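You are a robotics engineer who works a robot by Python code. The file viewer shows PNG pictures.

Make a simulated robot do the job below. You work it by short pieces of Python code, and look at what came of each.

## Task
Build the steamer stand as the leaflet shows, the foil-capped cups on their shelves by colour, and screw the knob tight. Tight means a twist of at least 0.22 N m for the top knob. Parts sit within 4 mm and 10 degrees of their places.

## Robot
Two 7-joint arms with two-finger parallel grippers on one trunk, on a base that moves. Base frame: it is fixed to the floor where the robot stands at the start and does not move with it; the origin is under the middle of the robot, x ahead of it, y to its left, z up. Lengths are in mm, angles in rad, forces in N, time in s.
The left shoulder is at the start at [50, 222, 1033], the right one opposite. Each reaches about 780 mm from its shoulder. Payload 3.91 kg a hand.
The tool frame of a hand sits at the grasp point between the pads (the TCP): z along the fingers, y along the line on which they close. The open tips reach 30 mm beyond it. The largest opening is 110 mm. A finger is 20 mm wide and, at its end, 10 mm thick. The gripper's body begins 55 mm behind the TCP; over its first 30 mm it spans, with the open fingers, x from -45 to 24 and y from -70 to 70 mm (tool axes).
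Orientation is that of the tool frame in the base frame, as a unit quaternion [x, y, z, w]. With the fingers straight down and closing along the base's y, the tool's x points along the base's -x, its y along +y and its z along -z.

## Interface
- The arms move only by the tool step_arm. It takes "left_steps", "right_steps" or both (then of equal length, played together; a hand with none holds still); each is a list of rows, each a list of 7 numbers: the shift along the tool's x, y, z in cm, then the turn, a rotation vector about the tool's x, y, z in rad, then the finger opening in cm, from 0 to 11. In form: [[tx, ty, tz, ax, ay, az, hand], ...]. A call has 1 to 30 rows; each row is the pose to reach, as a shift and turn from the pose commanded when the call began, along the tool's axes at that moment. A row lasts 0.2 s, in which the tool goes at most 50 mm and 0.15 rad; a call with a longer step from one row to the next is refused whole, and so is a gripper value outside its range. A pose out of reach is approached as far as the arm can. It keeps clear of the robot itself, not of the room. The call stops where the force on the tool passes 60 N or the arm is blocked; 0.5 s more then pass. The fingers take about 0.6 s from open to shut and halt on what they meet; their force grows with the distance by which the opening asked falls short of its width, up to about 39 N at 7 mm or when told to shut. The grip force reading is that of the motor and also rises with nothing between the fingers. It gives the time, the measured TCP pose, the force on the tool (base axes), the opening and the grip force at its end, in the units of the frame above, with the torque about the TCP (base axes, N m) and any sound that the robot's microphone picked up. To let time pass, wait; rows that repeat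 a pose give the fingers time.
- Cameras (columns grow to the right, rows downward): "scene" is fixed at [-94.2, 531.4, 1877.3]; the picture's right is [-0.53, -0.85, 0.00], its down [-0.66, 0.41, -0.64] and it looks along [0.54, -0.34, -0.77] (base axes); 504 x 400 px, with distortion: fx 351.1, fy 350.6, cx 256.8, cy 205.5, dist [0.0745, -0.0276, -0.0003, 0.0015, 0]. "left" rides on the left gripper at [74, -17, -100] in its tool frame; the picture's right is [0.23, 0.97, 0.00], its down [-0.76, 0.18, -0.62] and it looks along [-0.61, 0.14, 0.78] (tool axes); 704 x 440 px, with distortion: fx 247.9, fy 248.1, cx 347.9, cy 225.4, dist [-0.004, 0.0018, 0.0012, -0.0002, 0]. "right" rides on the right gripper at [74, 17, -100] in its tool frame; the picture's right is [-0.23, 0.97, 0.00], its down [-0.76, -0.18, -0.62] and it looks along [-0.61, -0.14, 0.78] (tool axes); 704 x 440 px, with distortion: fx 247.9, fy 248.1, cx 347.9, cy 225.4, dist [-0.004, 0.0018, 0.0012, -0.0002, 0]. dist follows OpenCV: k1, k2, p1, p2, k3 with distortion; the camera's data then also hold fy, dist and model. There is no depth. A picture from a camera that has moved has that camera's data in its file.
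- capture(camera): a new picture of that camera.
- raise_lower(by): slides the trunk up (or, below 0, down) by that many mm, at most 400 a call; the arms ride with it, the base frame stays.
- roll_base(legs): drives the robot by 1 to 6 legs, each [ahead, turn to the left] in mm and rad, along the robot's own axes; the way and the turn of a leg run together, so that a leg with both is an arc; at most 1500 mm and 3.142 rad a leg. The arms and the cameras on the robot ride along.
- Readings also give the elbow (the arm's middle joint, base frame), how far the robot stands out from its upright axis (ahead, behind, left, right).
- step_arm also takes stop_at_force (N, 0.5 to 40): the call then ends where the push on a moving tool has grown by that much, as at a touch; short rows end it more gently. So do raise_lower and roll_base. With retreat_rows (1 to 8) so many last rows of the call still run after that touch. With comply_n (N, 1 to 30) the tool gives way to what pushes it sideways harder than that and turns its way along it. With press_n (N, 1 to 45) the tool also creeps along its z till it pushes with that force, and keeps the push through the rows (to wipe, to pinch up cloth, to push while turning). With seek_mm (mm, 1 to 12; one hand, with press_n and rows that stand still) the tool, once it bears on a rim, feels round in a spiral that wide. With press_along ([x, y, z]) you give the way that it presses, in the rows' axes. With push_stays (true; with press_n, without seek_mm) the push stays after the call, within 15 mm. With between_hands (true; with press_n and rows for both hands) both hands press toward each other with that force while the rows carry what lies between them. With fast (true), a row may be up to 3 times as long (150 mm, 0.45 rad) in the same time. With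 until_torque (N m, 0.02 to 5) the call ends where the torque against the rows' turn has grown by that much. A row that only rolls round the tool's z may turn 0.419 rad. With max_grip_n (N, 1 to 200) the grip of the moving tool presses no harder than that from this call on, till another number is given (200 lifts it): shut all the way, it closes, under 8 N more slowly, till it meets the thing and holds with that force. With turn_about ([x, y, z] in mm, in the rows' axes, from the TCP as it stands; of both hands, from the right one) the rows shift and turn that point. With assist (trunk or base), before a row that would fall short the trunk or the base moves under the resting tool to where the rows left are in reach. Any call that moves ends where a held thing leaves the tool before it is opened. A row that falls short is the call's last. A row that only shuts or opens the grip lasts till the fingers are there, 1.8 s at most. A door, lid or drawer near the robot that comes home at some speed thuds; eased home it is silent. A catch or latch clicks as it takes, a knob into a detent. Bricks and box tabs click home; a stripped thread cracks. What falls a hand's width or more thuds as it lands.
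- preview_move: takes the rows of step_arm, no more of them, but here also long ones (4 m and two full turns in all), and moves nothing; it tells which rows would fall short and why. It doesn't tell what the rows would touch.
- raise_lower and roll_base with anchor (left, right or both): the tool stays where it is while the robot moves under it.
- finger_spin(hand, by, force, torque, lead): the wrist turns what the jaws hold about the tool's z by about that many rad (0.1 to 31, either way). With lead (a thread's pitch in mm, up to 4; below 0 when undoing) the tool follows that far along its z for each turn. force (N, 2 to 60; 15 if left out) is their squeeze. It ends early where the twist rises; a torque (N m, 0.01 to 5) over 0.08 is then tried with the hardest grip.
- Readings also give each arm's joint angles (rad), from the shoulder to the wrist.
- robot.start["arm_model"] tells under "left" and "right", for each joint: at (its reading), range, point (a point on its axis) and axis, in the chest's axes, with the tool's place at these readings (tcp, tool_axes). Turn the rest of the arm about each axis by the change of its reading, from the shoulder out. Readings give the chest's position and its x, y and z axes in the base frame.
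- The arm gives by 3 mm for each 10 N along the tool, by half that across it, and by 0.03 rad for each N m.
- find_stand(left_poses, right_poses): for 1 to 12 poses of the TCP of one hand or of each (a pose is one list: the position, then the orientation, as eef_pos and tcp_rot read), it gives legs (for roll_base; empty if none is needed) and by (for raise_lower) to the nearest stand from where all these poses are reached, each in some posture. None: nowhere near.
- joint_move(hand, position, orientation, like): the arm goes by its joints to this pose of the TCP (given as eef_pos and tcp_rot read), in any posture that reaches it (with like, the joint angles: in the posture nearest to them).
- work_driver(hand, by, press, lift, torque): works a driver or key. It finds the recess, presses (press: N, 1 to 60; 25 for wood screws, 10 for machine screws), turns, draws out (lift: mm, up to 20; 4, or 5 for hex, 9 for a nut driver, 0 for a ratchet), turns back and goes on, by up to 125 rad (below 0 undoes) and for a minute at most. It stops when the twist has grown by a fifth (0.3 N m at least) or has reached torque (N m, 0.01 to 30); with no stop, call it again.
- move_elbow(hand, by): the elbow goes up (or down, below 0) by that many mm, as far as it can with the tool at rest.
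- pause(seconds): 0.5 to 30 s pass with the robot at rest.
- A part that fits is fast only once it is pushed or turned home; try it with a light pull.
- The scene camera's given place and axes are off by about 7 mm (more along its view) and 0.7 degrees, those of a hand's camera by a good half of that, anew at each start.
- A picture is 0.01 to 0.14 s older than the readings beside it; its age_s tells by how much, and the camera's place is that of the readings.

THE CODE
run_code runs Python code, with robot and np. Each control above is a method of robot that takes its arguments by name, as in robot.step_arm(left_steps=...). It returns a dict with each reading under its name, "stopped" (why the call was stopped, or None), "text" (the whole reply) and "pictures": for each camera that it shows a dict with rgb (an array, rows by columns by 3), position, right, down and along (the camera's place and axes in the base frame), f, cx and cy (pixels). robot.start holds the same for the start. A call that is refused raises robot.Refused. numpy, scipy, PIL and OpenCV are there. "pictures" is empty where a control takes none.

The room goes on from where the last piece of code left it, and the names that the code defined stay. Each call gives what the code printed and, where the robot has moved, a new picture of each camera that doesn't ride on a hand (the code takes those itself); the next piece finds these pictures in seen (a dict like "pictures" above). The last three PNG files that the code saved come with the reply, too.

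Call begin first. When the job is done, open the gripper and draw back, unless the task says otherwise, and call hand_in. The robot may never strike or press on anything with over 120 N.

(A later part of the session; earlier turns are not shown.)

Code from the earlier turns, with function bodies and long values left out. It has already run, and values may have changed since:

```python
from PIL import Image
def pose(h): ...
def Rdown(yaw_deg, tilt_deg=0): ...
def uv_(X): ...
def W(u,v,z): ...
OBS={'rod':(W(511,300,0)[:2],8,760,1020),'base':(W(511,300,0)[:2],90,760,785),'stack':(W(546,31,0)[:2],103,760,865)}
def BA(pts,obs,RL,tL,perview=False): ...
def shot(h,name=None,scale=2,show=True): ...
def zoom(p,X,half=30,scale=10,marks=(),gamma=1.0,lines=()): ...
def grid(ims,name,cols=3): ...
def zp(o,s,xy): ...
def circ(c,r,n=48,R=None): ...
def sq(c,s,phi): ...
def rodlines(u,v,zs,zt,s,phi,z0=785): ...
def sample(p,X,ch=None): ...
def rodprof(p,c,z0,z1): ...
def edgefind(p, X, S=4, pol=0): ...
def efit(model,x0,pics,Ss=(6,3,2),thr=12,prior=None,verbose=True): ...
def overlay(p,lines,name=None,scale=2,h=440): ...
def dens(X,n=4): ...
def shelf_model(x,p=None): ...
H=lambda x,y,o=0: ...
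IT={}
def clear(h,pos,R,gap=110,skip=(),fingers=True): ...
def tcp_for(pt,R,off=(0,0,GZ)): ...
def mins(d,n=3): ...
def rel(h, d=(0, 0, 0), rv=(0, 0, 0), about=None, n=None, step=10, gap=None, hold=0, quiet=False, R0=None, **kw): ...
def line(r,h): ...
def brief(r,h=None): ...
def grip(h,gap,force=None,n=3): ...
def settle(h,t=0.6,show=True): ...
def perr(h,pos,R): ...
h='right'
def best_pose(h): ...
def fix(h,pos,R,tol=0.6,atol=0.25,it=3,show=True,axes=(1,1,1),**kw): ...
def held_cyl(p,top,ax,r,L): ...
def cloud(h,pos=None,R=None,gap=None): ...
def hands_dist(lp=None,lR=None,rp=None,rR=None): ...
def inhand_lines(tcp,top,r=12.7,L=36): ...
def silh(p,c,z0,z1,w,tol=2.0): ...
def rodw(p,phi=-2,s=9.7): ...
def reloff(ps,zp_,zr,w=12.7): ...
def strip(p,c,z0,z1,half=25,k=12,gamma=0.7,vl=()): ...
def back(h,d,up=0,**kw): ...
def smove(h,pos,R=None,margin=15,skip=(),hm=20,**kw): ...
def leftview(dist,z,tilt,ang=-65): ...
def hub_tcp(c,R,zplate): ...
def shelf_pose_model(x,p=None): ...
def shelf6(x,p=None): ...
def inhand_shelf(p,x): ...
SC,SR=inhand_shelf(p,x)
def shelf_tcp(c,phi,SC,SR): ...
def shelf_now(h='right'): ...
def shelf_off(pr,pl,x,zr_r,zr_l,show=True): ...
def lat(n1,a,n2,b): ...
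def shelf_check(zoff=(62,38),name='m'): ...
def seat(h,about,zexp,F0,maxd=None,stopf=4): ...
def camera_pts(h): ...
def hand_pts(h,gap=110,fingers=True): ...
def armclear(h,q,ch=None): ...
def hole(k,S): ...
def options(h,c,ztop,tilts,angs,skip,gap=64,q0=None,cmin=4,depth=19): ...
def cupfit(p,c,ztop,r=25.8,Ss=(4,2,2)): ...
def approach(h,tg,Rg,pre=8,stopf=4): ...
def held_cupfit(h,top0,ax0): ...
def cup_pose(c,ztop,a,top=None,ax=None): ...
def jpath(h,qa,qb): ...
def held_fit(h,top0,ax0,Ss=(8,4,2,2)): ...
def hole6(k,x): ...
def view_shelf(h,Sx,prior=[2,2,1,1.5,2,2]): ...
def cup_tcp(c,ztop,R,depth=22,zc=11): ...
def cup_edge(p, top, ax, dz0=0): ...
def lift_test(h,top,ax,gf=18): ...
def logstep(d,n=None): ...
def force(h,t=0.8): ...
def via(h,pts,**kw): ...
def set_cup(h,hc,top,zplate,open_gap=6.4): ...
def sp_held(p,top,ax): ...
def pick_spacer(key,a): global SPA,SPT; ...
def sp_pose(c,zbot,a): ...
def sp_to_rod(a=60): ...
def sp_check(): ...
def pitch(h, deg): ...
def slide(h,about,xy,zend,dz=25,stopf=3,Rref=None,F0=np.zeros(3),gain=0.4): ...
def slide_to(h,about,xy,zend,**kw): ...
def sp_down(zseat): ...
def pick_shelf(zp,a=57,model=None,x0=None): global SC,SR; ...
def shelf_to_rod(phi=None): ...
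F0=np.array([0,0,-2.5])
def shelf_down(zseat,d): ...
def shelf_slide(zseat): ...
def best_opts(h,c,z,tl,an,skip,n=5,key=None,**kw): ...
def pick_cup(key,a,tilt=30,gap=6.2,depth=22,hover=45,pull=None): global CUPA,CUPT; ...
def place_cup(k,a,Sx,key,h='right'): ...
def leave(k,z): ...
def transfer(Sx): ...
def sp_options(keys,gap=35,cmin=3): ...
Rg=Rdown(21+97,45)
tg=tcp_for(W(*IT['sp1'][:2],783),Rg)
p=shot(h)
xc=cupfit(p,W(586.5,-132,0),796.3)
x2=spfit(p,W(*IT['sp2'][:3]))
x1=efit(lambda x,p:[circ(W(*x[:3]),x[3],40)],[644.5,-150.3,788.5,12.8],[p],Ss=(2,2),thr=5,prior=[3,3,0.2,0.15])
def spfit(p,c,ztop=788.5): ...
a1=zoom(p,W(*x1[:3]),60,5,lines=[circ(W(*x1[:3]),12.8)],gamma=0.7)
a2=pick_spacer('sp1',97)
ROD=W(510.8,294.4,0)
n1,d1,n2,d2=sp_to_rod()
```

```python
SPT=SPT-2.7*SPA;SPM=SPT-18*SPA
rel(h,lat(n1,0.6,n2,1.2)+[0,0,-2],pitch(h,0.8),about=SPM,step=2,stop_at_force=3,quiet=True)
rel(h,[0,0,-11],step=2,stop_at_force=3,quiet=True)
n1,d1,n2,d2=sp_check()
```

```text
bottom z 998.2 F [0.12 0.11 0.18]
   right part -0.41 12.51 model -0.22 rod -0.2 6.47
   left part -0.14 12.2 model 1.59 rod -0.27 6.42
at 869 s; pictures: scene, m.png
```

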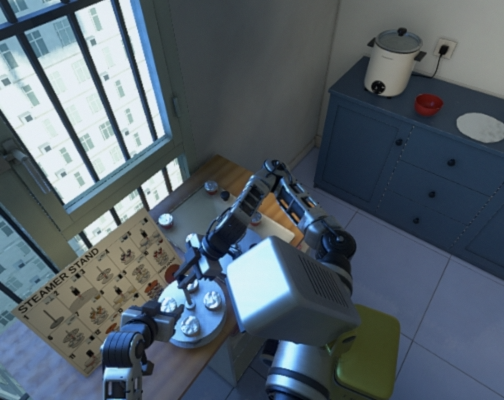

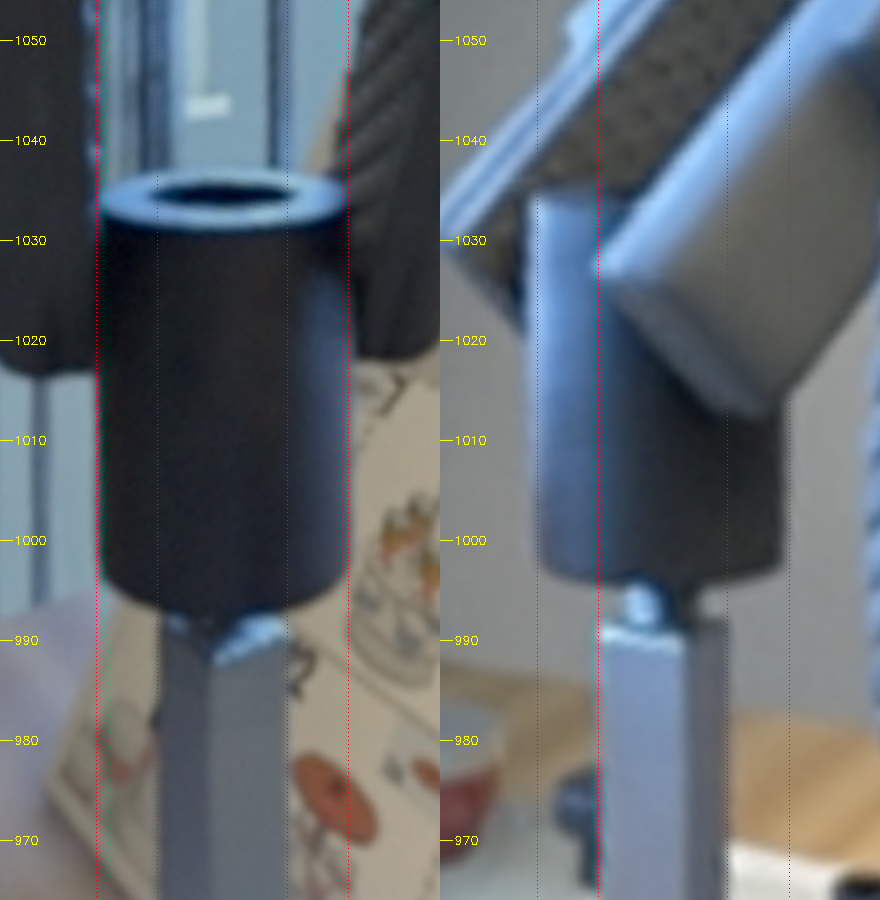

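```python
def sp_down(zseat):
    for i in range(3):
        z=(pose(h)[0]+pose(h)[1].apply(SPM))[2]-18
        r=rel(h,[0,0,min(-3,976-z)],step=2,stop_at_force=3.5,quiet=True);F,T=force(h);pp,RR=best_pose(h);c=pp+RR.apply(SPM);print(uv_(c),uv_(F))
        if c[2]-18<988: break
    else: return False
    if not slide_to(h,SPM,c,zseat+18+9,Rref=RR,stopf=4.5): return False
    z=seat(h,SPT-36*SPA,zseat,np.zeros(3),stopf=3.5)
    return abs(z-zseat)<3
rel(h,lat(n1,0.1,n2,-0.3)+[0,0,-1],step=2,stop_at_force=3,quiet=True)
ok=sp_down(879);print(ok)
shot(h,'a');
```

```text
[512.16 296.18 995.28] [-0.17 -0.2  -0.23]
 z 995.3 d [ 0.01 -0.03] F [0.28 0.09 0.07]
 z 970.1 d [0.45 0.53] F [-0.04 -0.02 -0.19]
 z 944.3 d [-0.25 -0.29] F [-0.15 -0.14 -0.17]
 z 919.9 d [ 0.24 -0.29] F [ 0.36 -0.29 -0.27]
 z 904.3 d [ 0.25 -0.15] F [ 0.08 -0.28 -0.06]
 z 886.4 F [ 0.31 -0.12 -0.24]
right t 885.4 uvz [504.8  283.42 925.6 ] F [-0.07 -0.19  0.1 ] T [-0.01  0.01 -0.01] gap 23.8 gf 25.6
  > stopped in row 7 (right hand): the force on the tool changed by as much as was asked; the commanded pose now lies on the row's line, as far along as the tool got
 z 879.6 F [ 0.09 -0.29 -0.03]
True
at 886 s; pictures: scene, a.png
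```

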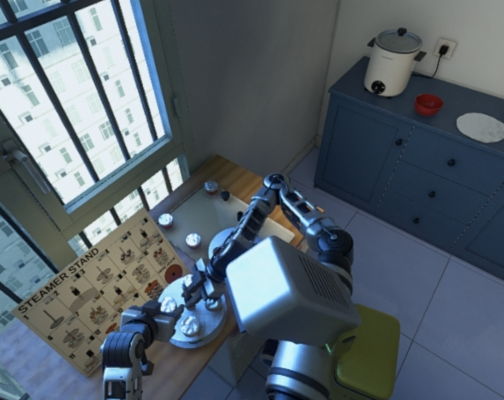

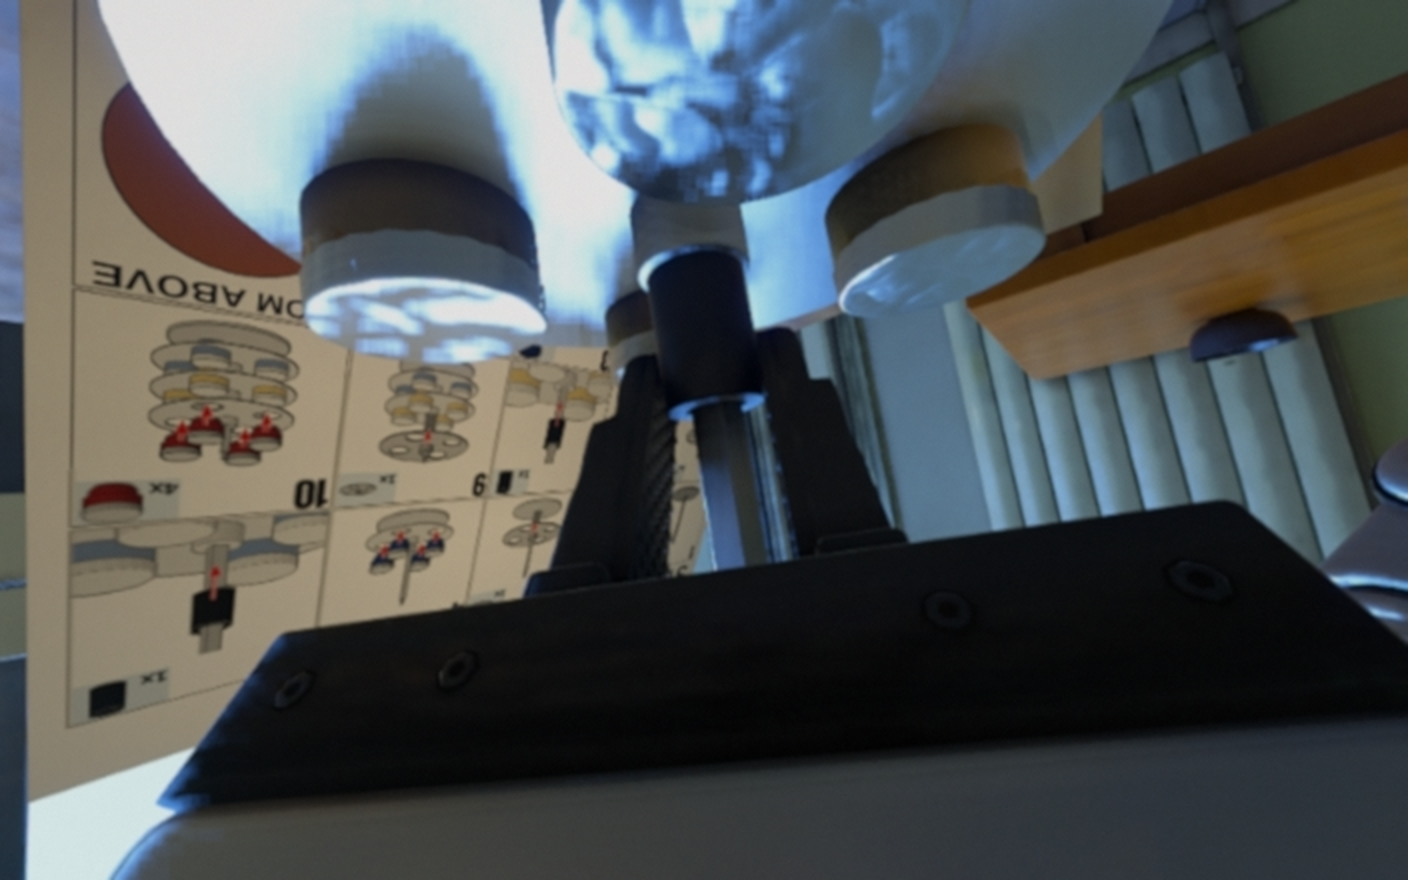

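```python
grip(h,4.4,n=4);back(h,45,up=50,quiet=True)
leftview(280,1005,55)
via(h,[(W(520,200,1010),Rdown(21+70,45)),(W(590,120,990),Rdown(21+65,45))],margin=10)
_via=via
def via(h,pts,**kw):
    kw.setdefault('margin',10);_via(h,pts,**kw)
Fs=pick_shelf(784.9)
def off_pin(F0):
    for i in range(10):
        F,T=force(h,0.6);F=F-F0;pp,RR=best_pose(h);z=(pp+RR.apply(SC))[2];print(' z',round(z,1),uv_(F))
        if z>856: return
        if F[2]<-3: raise RuntimeError('binding')
        d=np.clip(np.r_[F[:2],0]*0.25,-0.8,0.8) if np.linalg.norm(F[:2])>0.7 else np.zeros(3)
        rel(h,d+[0,0,18],step=4,stop_at_force=4.5,quiet=True,R0=RR)
off_pin(F0)
```

```text
right t 887.4 uvz [504.7  283.46 925.7 ] F [0.11 0.28 1.3 ] T [ 0.    0.03 -0.03] gap 44.2 gf 0.0
left hand radial clearance 126.733229245495 [0.836, 0.988, -0.532, 2.105, 1.862, -1.23, -0.478] [177.7  712.12 978.9 ]
fit [553.19  25.17 784.92  -2.37  -0.05   0.03] n 198 med 0.15
right t 900.3 uvz [546.69  13.05 814.2 ] F [-0.39 -0.17  0.8 ] T [0.01 0.01 0.02] gap 41.7 gf 0.0
  > stopped in row 4 (right hand): the force on the tool changed by as much as was asked; the commanded pose now lies on the row's line, as far along as the tool got
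approach err [ 0.37 -0.73 -0.41] [ 0.07 -0.24  0.01]
fit [552.91  25.33 785.06  -2.43  -0.05  -0.02] n 170 med 0.22
hub in tool [10.83  1.11 30.44] tcp above plate 29.13467486093998
right t 902.1 uvz [546.63  13.18 814.3 ] F [-1.03 -0.46 -0.4 ] T [0.   0.03 0.02] gap 28.6 gf 38.7
load [ 0.04 -0.08 -2.21]
fit [553.12  24.81 797.55  -2.4   -0.15   0.02] n 178 med 0.2
[10.97  0.52 30.44]
 z 797.6 [0.16 0.02 0.23]
 z 815.8 [-0.23 -0.08  0.32]
 z 833.7 [-0.02  0.17  0.07]
 z 851.4 [-0.04 -0.07  0.07]
 z 869.0 [-0.17  0.28 -0.08]
at 913 s; pictures: scene, a.png
```

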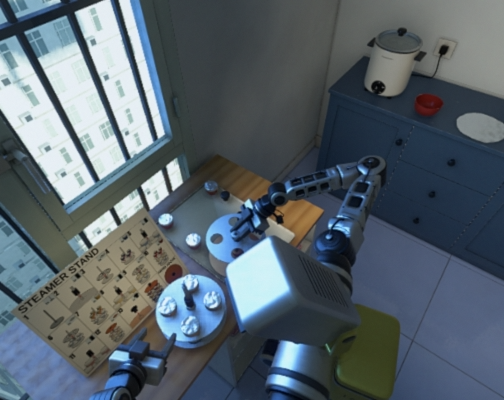

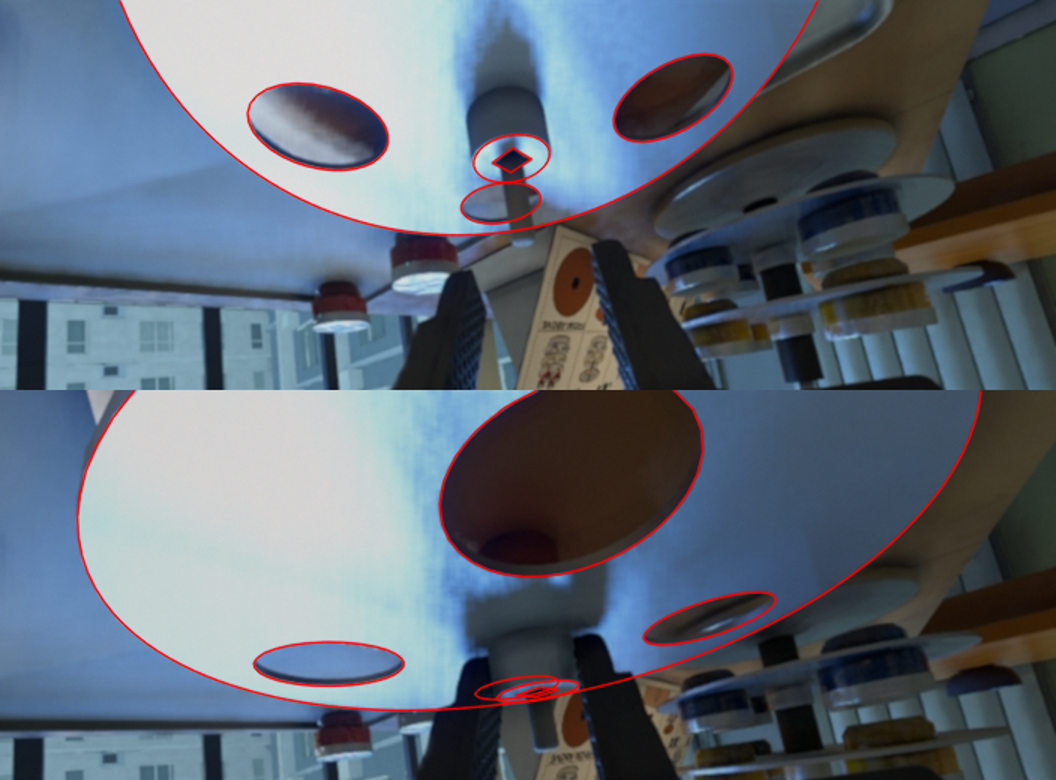

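```python
OBS['stack']=(OBS['stack'][0],103,750,764);OBS['stackhub']=(OBS['stack'][0],15,750,782)
shelf_to_rod()
x,n1,n2=shelf_check()
```

```text
right t 923.4 uvz [ 502.97  283.69 1047.4 ] F [-0.26 -0.12 -1.8 ] T [-0.01 -0.02  0.03] gap 28.6 gf 38.9
fit [ 509.61  294.65 1018.15   -2.38   -0.09   -0.31] n 186 med 0.24
right: part 1.09 rod 0.59 6.46 | left: part(by right arm) -0.96 rod -0.2 6.67
at 923 s; pictures: scene, m.png
```

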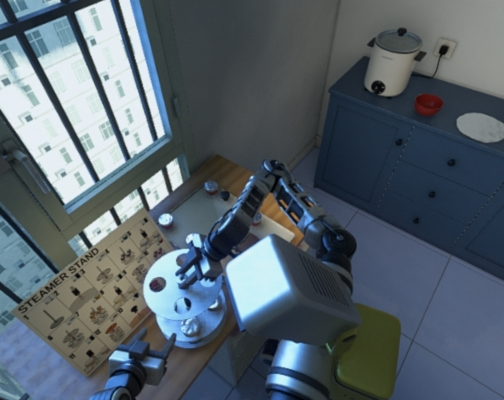

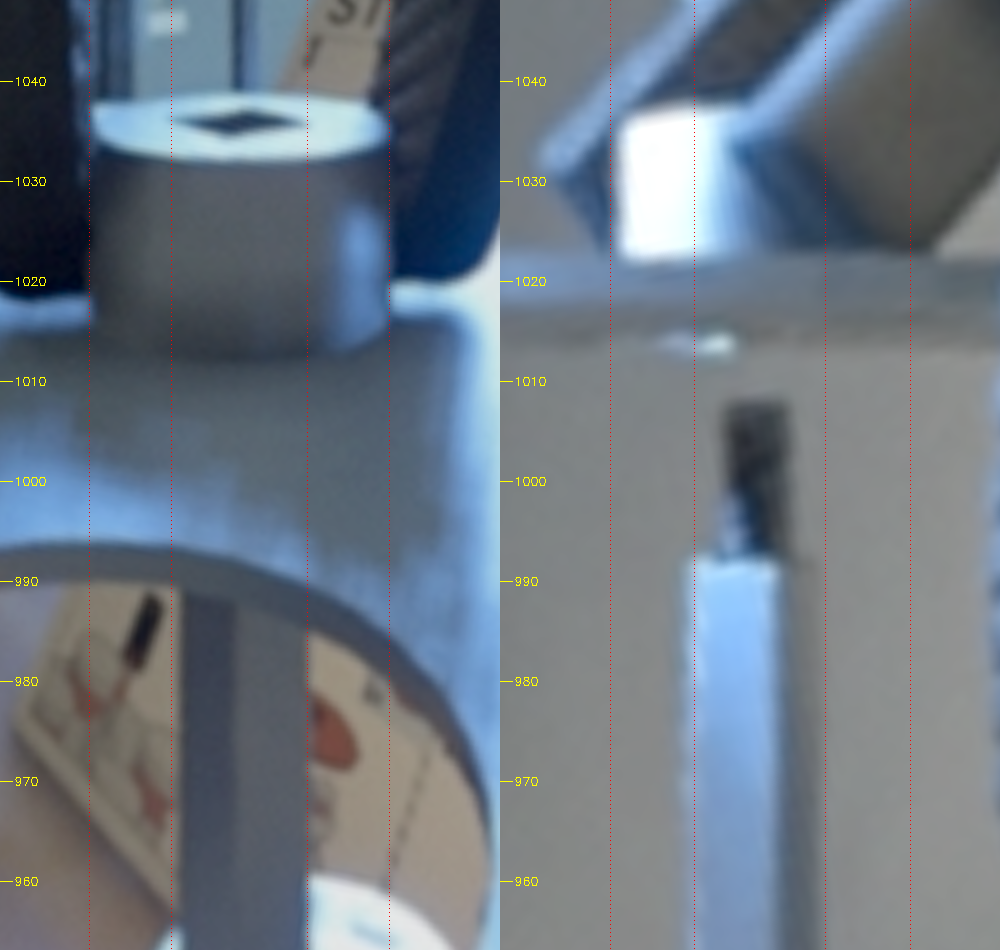

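```python
rel(h,lat(n1,-0.5,n2,1.9)+[0,0,-4],step=2,stop_at_force=3,quiet=True)
x,n1,n2=shelf_check()
```

```text
right t 925.2 uvz [ 504.16  285.38 1042.8 ] F [-0.1   0.57 -2.5 ] T [-0.04 -0.02 -0.02] gap 28.6 gf 39.2
fit [ 511.14  296.64 1014.02   -2.34   -0.09   -0.3 ] n 186 med 0.23
right: part 1.14 rod 0.2 6.42 | left: part(by right arm) 1.29 rod -0.19 6.62
at 925 s; pictures: scene, m.png
```

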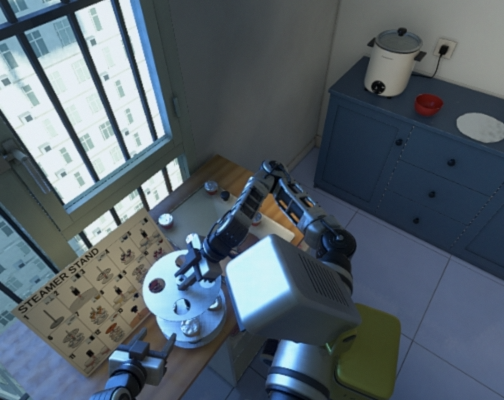

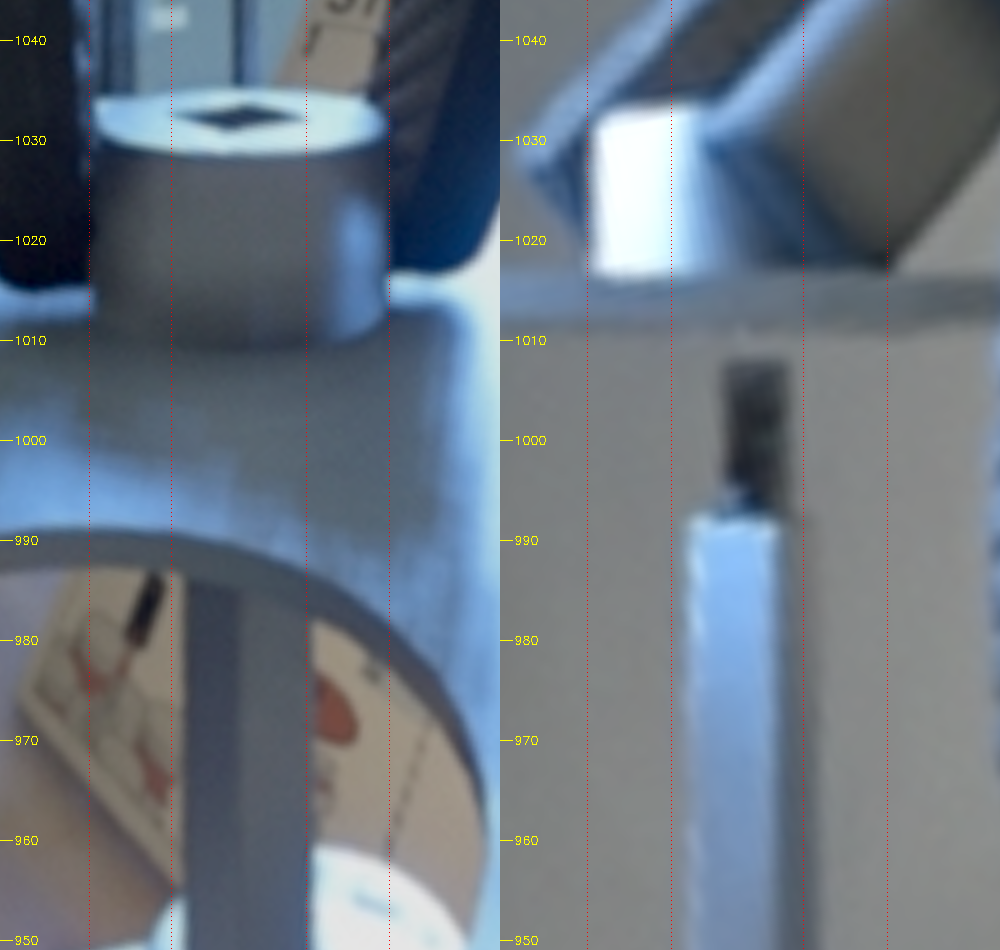

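```python
rel(h,lat(n1,-0.8,n2,-0.3)+[0,0,-1],step=2,stop_at_force=3,quiet=True)
rel(h,[0,0,-14],step=1.5,stop_at_force=3,quiet=True)
x,n1,n2=shelf_check((62,38))
```

```text
right t 929.0 uvz [ 504.23  281.39 1027.  ] F [-0.96 -0.27 -2.  ] T [-0.02  0.02 -0.02] gap 28.6 gf 38.5
fit [511.21 293.68 998.55  -2.46  -0.12  -0.3 ] n 188 med 0.24
right: part -0.76 rod -0.51 6.36 | left: part(by right arm) 0.05 rod -0.15 6.68
at 929 s; pictures: scene, m.png
```

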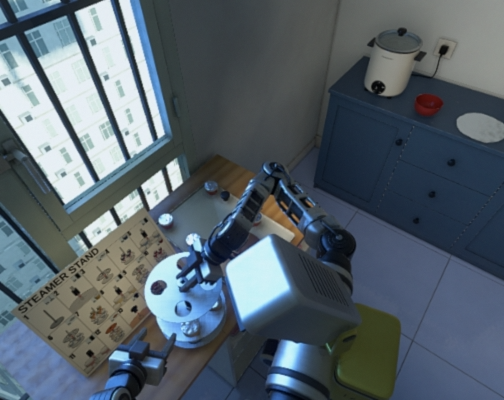

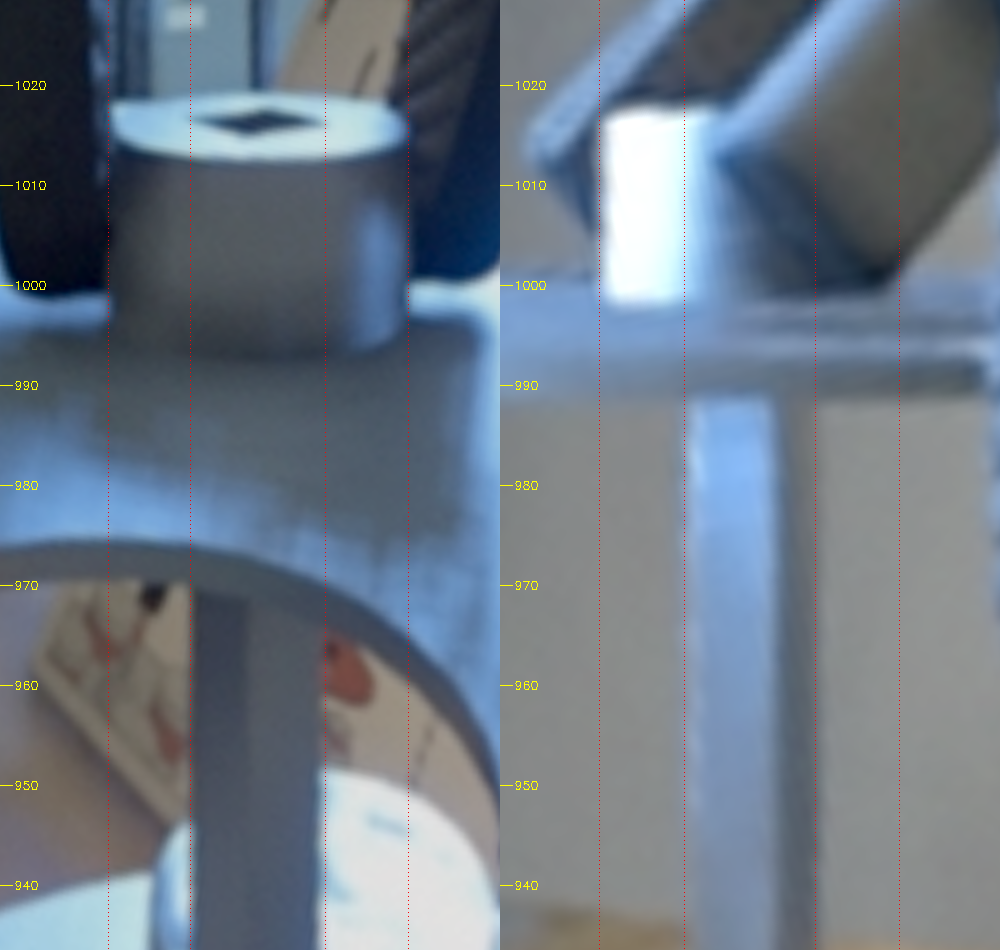

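```python
rel(h,lat(n1,0.2,n2,0.25)+[0,0,-1],step=1,stop_at_force=4,quiet=True)
r=rel(h,[0,0,-17],step=1.5,stop_at_force=4,quiet=True);F,T=force(h);pp,RR=best_pose(h);c=pp+RR.apply(SC);print(uv_(c),uv_(F))
if c[2]<992:
    ok=shelf_slide(918);print(ok)
shot('left','b');
```

```text
[510.6  295.32 980.91] [-0.64 -0.6  -2.27]
 z 981.0 d [-0.13 -0.12] F [-0.63 -0.61  0.08]
 z 960.3 d [-0.09  0.09] F [-0.07  0.31 -0.34]
 z 940.2 d [-0.26  0.02] F [ 0.12 -0.27  0.12]
 z 927.7 d [-0.36  0.18] F [-0.06  0.1   0.12]
 z 927.8 F [-0.24 -0.01  0.38]
right t 943.1 uvz [503.56 283.26 947.7 ] F [-0.47 -1.21 -0.1 ] T [ 0.    0.06 -0.02] gap 28.6 gf 38.9
  > stopped in row 9 (right hand): the force on the tool changed by as much as was asked; the commanded pose now lies on the row's line, as far along as the tool got
 z 918.3 F [-0.06 -0.1   2.35]
True
at 944 s; pictures: scene, b.png
```

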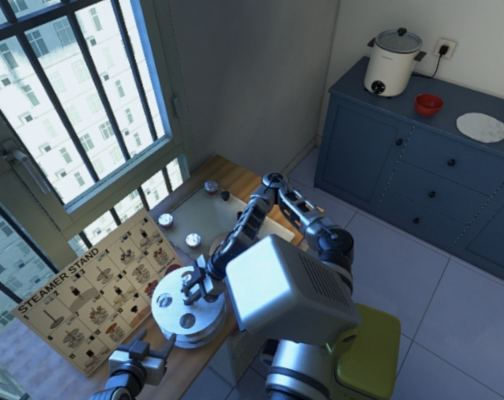

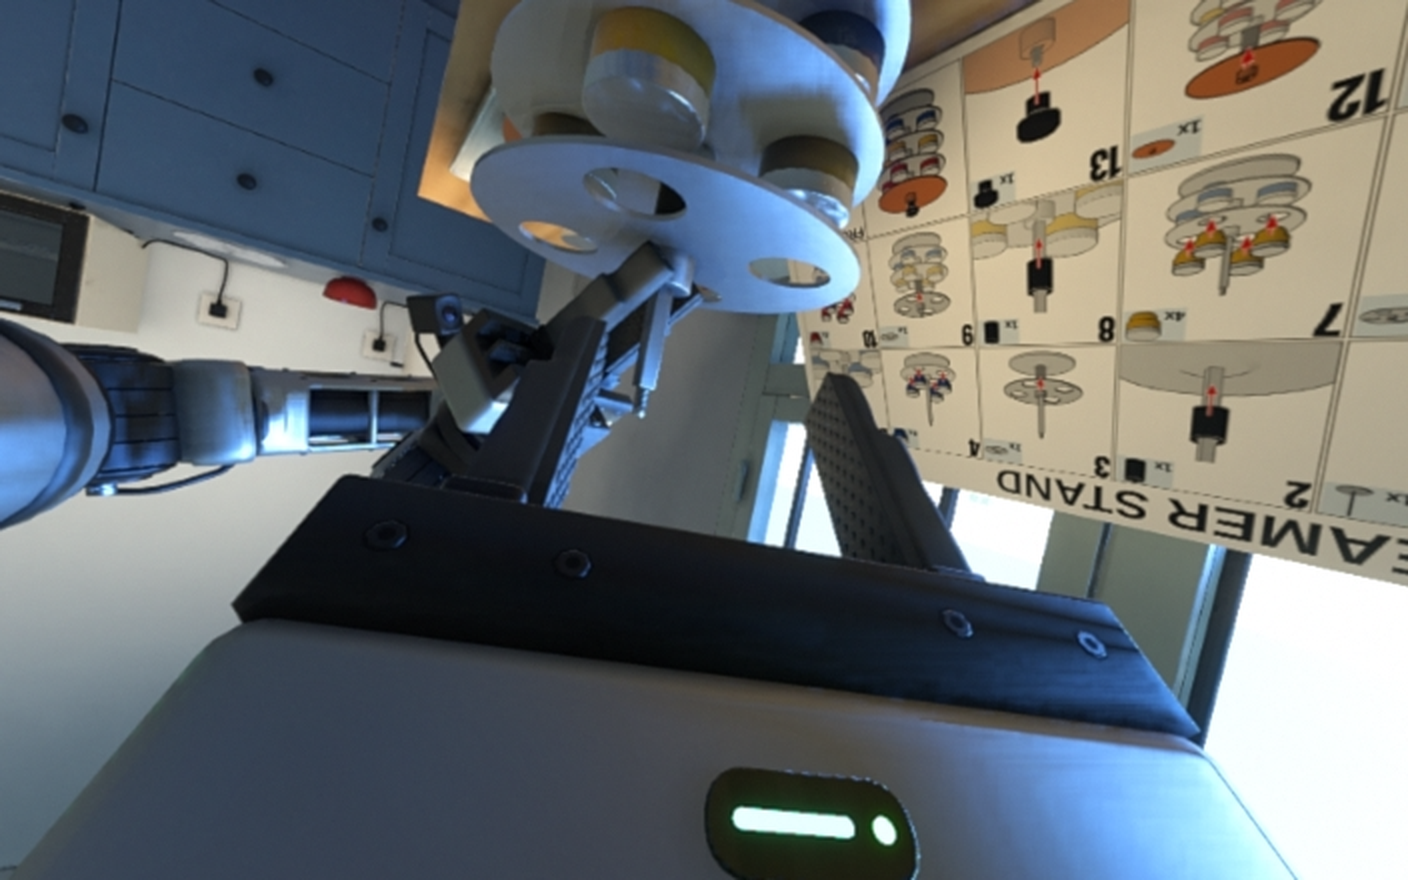

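```python
grip(h,4.6,n=4);back(h,45,up=50,quiet=True)
p,S3=view_shelf(h,np.array([511,294.5,918.3,-2.3,0,0]));overlay(p,shelf6(S3),'a',h=260,scale=1)
OBS['stand']=(ROD[:2],103,750,918.7);OBS['hub']=(ROD[:2],15,750,937)
for k in ('k0','k1','k2','k3'): OBS.pop(k,None)
for k in ('c2','c4','c10','c12'):
    print(k);best_opts('right',W(*IT[k][:3]),796.3,(30,),range(-45,121,5),[k],gap=62,n=4)
for k,an in ((1,range(-20,21,5)),(2,range(0,100,10)),(3,range(90,140,10))):
    print('hole',k);best_opts('right',hole(k,S3),945,(30,),an,['stand'],n=3)
leftview(360,1020,50,ang=-85)
via(h,[(W(520,200,1040),Rdown(21+60,40)),(W(600,60,1000),Rdown(21+40,30))],margin=10)
```

```text
right t 945.0 uvz [503.46 283.29 947.7 ] F [ 0.25  0.65 -0.4 ] T [ 0.   -0.04  0.  ] gap 45.7 gf 0.0
fit [511.49 295.69 917.81  -2.42   0.11   0.02] n 187 med 0.14
c2
   (30, 45, (21.3, 'table'), 0.64, (139.0, 'c2'), 1.88)
   (30, 50, (21.1, 'sp2'), 0.67, (139.0, 'c2'), 1.84)
   (30, 40, (20.9, 'stack'), 0.6, (139.0, 'c2'), 1.91)
   (30, 35, (19.9, 'stack'), 0.57, (139.0, 'c2'), 1.95)
c4
   (30, -40, (21.3, 'table'), 0.8, (139.0, 'c4'), 0.84)
   (30, -35, (21.3, 'table'), 0.84, (138.0, 'knob'), 0.88)
   (30, -30, (21.3, 'table'), 0.87, (137.0, 'knob'), 0.9)
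   (30, -25, (21.3, 'table'), 0.89, (136.0, 'knob'), 0.92)
c10
   (30, 10, (21.3, 'table'), 0.76, (90.0, 'pin'), 1.75)
   (30, 50, (21.3, 'table'), 0.9, (104.0, 'pin'), 1.61)
   (30, 55, (21.3, 'table'), 0.94, (108.0, 'pin'), 1.58)
   (30, 60, (21.3, 'table'), 0.97, (111.0, 'pin'), 1.54)
c12
   (30, -5, (21.3, 'table'), 0.82, (38.0, 'leaf'), 0.85)
   (30, 0, (21.3, 'table'), 0.83, (46.0, 'leaf'), 0.87)
   (30, 5, (21.3, 'table'), 0.84, (55.0, 'leaf'), 0.88)
   (30, 10, (21.3, 'table'), 0.84, (63.0, 'leaf'), 0.87)
hole 1
   (30, -5, (15.5, 'hub'), 0.38, (124.0, 'rod'), 1.9)
   (30, -10, (19.0, 'hub'), 0.35, (125.0, 'rod'), 1.86)
   (30, -15, (22.5, 'hub'), 0.32, (126.0, 'rod'), 1.82)
hole 2
   (30, 0, (15.0, 'hub'), 0.23, (133.0, 'rod'), 2.28)
   (30, 90, (11.1, 'hub'), 0.23, (130.0, 'rod'), 2.28)
   (30, 10, (21.9, 'hub'), 0.18, (136.0, 'rod'), 2.34)
hole 3
   (30, 110, (27.4, 'hub'), 0.67, (140.0, 'rod'), 1.79)
   (30, 120, (33.6, 'hub'), 0.61, (142.0, 'rod'), 1.71)
   (30, 130, (40.0, 'hub'), 0.55, (143.0, 'rod'), 1.63)
left hand radial clearance 205.97766610735516 [1.08, 0.805, -0.607, 1.489, 1.993, -1.751, -1.031] [241.98 690.65 997.7 ]
at 952 s; pictures: scene, a.png
```

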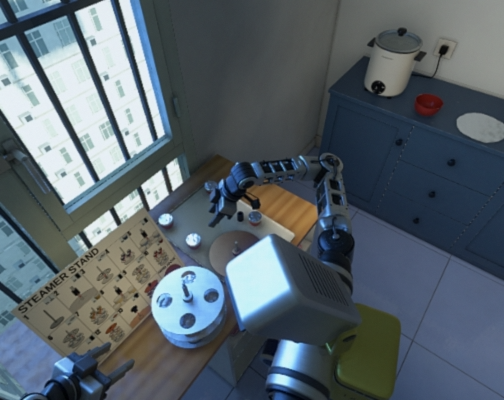

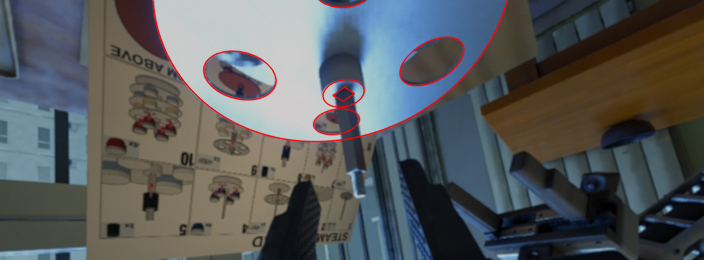

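```python
S3=np.array([511.2,294.4,918.1,-2.4,0,0])
IT['c2'][:2]=(586.5,-130.5)
Image.fromarray(pick_cup('c2',43)).save('b.png')
x=place_cup(1,-7,S3,'k1');leave(1,918)
```

```text
clear [(21.3, 'table'), (22.6, 'stack'), (25.7, 'sp2')]
fit [ 588.32 -129.86  796.28   25.7 ] n 52 med 0.14
approach err [ 0.27 -0.59 -0.77] [0.26 0.52 0.55]
right t 960.9 uvz [ 584.12 -133.6   804.3 ] F [-1.47  0.35 -1.4 ] T [-0.02  0.02  0.01] gap 50.4 gf 24.9
slip test [-0.07  0.07 25.81] [-0.1   0.1  25.78] [-0.1   0.1  25.78] gap 50.4 gf 24.9
after lift [-0.04  0.05 25.85]
fit [511.76 294.14 918.34  -2.56   0.07   0.06] n 156 med 0.17
cup [467.96 343.04 989.31] hole [467.02 343.06 918.45] in hand [-0.09  0.22 25.89]
  cup err [ 0.19  1.4  19.  ] F [-0.11 -0.03 -0.76]
  cup err [-0.28 -0.36 -0.82] F [0.01 0.33 0.23]
right t 990.2 uvz [461.11 343.46 951.6 ] F [ 0.24 -0.2   0.  ] T [-0.01  0.01  0.01] gap 64.1 gf 0.1
fit [511.63 294.37 918.21  -1.91  -1.03  -2.27] n 198 med 0.2
at 996 s; pictures: scene, b.png, a.png
```

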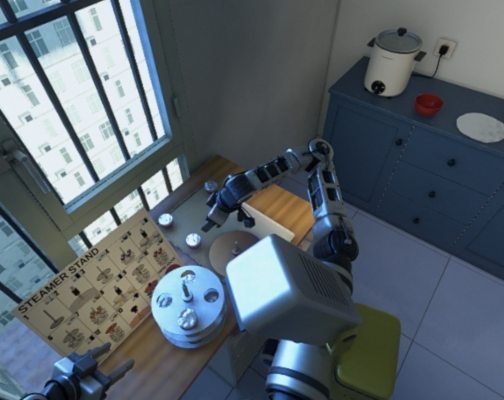

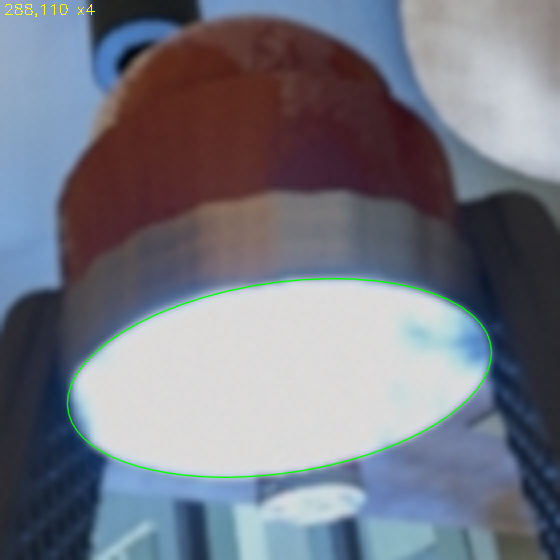

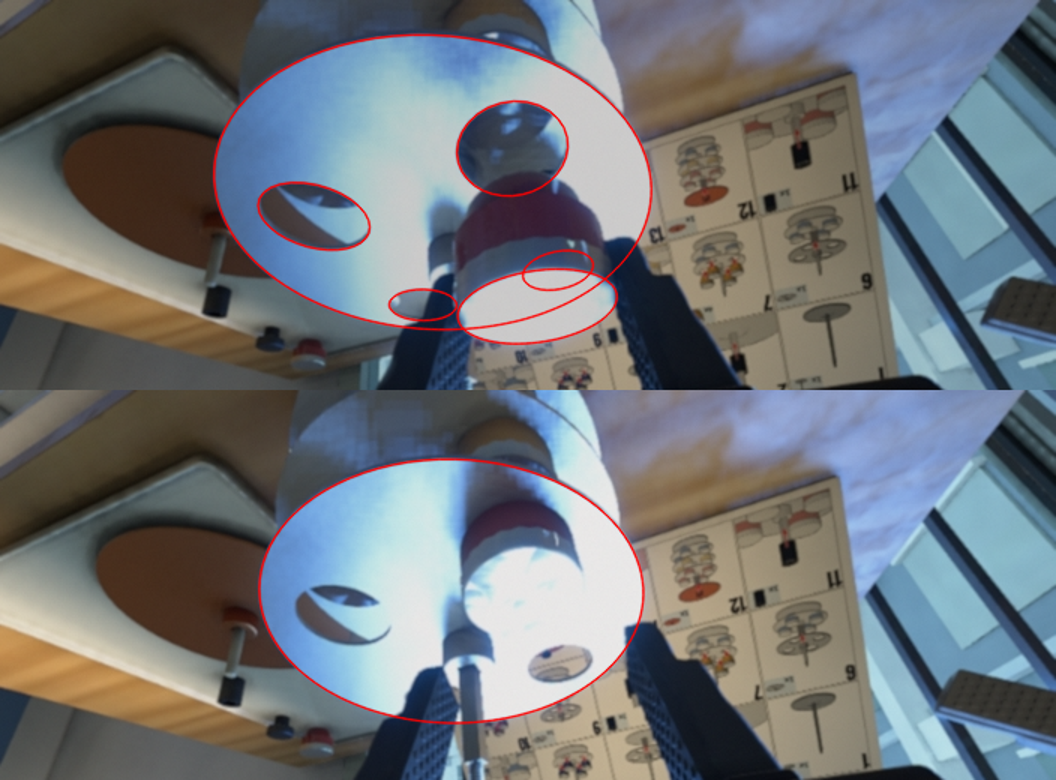

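```python
x=transfer(np.array([511.1,294.2,918.4,-1.9,-1.1,-2.2]))
```

```text
fit [511.88 295.27 918.76  -1.99  -0.9   -2.26] n 168 med 0.19
fit [-1.68  0.94  0.69] n 40 med 0.2
approach err [ 0.58  0.36 -0.92] [ 0.01 -0.22 -0.37]
left t 1004.6 uvz [463.61 350.54 951.8 ] F [ 0.69 -0.16 -0.2 ] T [-0.02 -0.02  0.04] gap 50.3 gf 24.5
slip test [-0.08 -0.27 24.85] [-0.05 -0.3  24.86] [-0.05 -0.31 24.85] gap 50.3 gf 24.8
fit [511.49 293.91 918.22  -2.01   0.16   0.01] n 138 med 0.16
cup [560.58 338.42 985.86] hole [559.99 339.12 918.34] [-0.19 -0.35 24.79]
  cup err [-1.75 -0.65 21.2 ] F [ 0.08  0.07 -0.58]
left t 1020.3 uvz [560.94 345.96 952.1 ] F [-0.01  0.54  0.2 ] T [-0.06  0.07  0.04] gap 50.3 gf 24.7
  > stopped in row 12 (left hand): the force on the tool changed by as much as was asked; the commanded pose now lies on the row's line, as far along as the tool got
  cup err [-0.98  1.04 -0.15] F [-0.15  0.31  0.39]
left t 1022.3 uvz [560.9  345.86 952.1 ] F [-0.08  0.35  0.7 ] T [ 0.01 -0.01  0.  ] gap 64.7 gf 0.1
fit [510.51 293.67 918.85  -2.6   -1.86   1.91] n 178 med 0.14
left hand radial clearance 204.680859521713 [1.108, 0.852, -0.686, 1.508, 2.039, -1.693, -1.051] [ 231.54  698.62 1007.6 ]
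at 1026 s; pictures: scene, a.png
```

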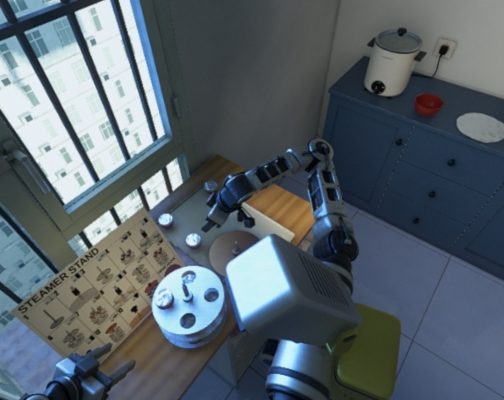

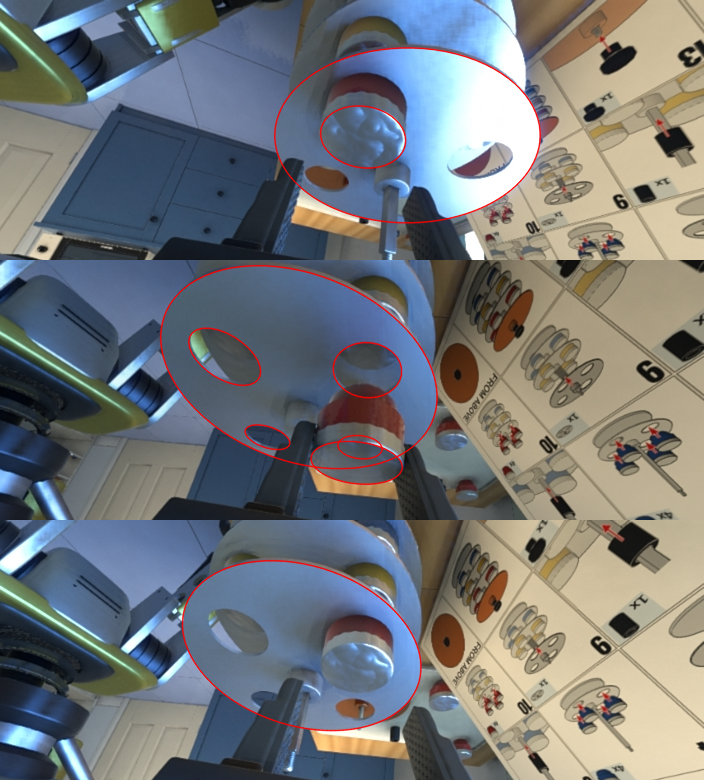

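```python
Image.fromarray(pick_cup('c10',50)).save('b.png')
x=place_cup(2,10,np.array([511.2,294.1,918.6,-2.3,-1.9,1.9]),'k2');leave(2,918)
```

```text
clear [(21.3, 'table'), (27.2, 'pin'), (45.1, 'stack')]
fit [704.51  87.64 796.28  25.56] n 52 med 0.17
approach err [-0.89  0.45  0.75] [-0.38 -0.01 -0.11]
right t 1035.0 uvz [701.38  83.71 804.7 ] F [-0.11 -0.28 -0.8 ] T [0.02 0.03 0.01] gap 50.3 gf 25.1
slip test [ 1.46  0.11 25.38] [ 1.47  0.12 25.4 ] [ 1.47  0.12 25.39] gap 50.3 gf 25.2
after lift [ 1.5   0.21 25.38]
fit [511.15 292.83 919.24  -2.55  -2.11   1.84] n 123 med 0.15
cup [462.52 247.44 989.71] hole [462.28 248.14 922.47] in hand [ 1.49  0.24 25.55]
  cup err [ 0.48  0.23 19.54] F [ 0.11 -0.07 -1.18]
  cup err [ 0.25  0.02 -2.88] F [ 2.19  1.51 -0.07]
right t 1061.3 uvz [456.93 246.63 951.6 ] F [ 0.03 -0.76  0.1 ] T [ 0.01  0.01 -0.01] gap 64.0 gf 0.1
fit [510.95 293.51 917.28  -2.72  -0.07   0.05] n 173 med 0.16
at 1065 s; pictures: scene, b.png, a.png
```

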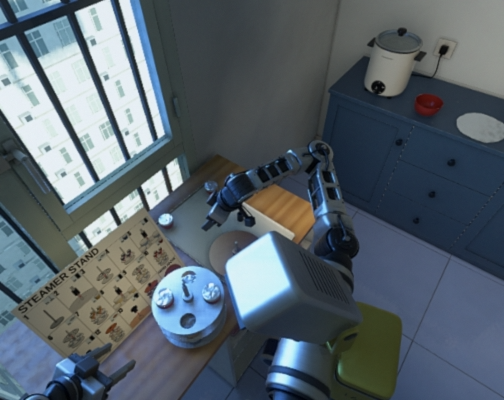

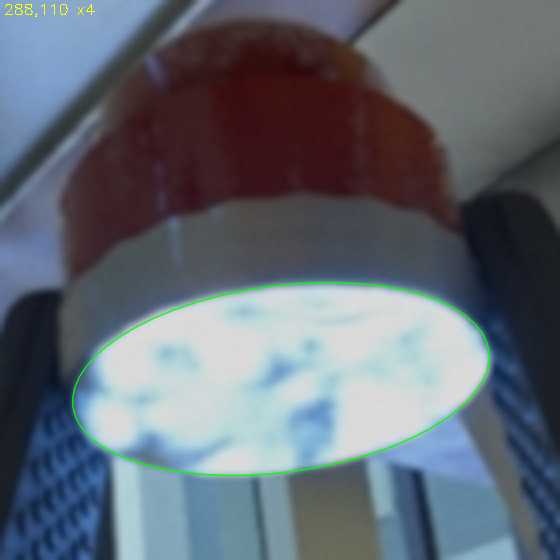

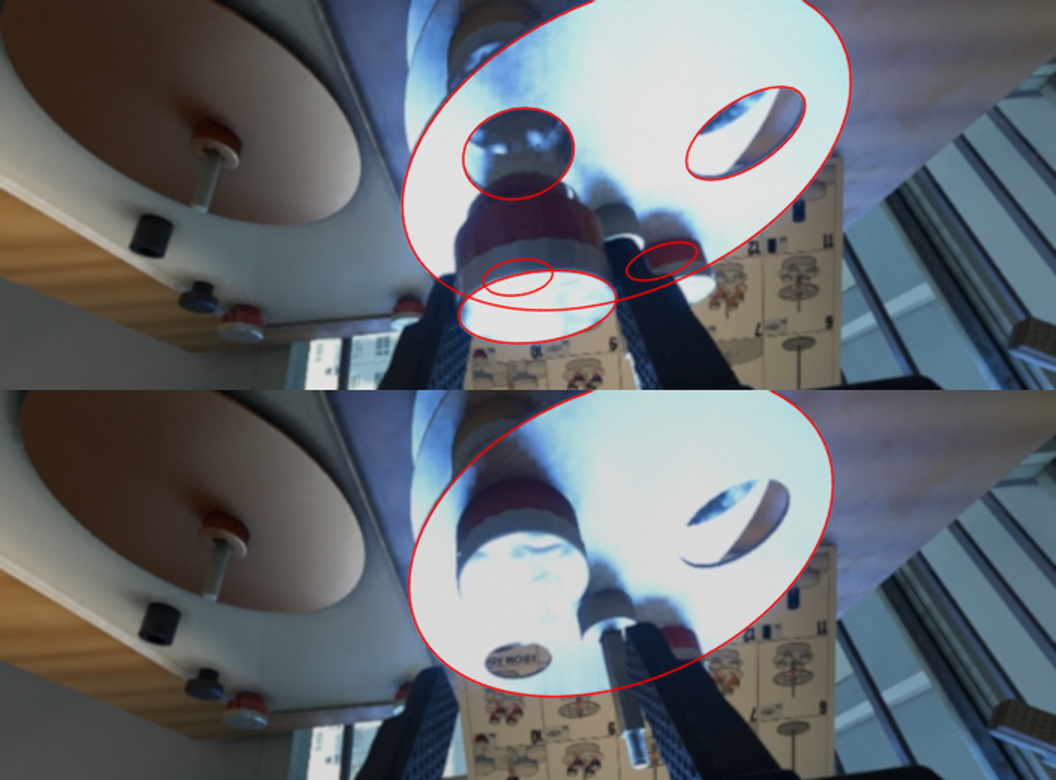

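```python
import inspect
print(S3,h)
h='right'
for key in ['c4','c12']:
    print(key);best_opts('right',W(*IT[key][:2],796.3),796.3,[30],range(-45,70,5),[key],n=6)
p=shot('scene','a');p=shot('right','b',scale=1);p=shot('left','m',scale=1)
```

```text
[511.2 294.4 918.1  -2.4   0.    0. ] right
c4
   (30, -40, (21.3, 'table'), 0.78, (139.0, 'c4'), 0.81)
   (30, -35, (21.3, 'table'), 0.82, (138.0, 'knob'), 0.85)
   (30, -30, (21.3, 'table'), 0.85, (137.0, 'knob'), 0.88)
   (30, -25, (21.3, 'table'), 0.87, (136.0, 'knob'), 0.9)
   (30, -20, (21.3, 'table'), 0.88, (135.0, 'knob'), 0.91)
   (30, -15, (21.3, 'table'), 0.88, (134.0, 'knob'), 0.92)
c12
   (30, -5, (21.3, 'table'), 0.8, (38.0, 'leaf'), 0.83)
   (30, 0, (21.3, 'table'), 0.81, (46.0, 'leaf'), 0.85)
   (30, 5, (21.3, 'table'), 0.82, (55.0, 'leaf'), 0.85)
   (30, 10, (21.3, 'table'), 0.82, (63.0, 'leaf'), 0.85)
   (30, 15, (21.3, 'table'), 0.81, (71.0, 'leaf'), 0.84)
   (30, 20, (21.3, 'table'), 0.79, (79.0, 'leaf'), 0.82)
at 1065 s; pictures: a.png, b.png, m.png
```

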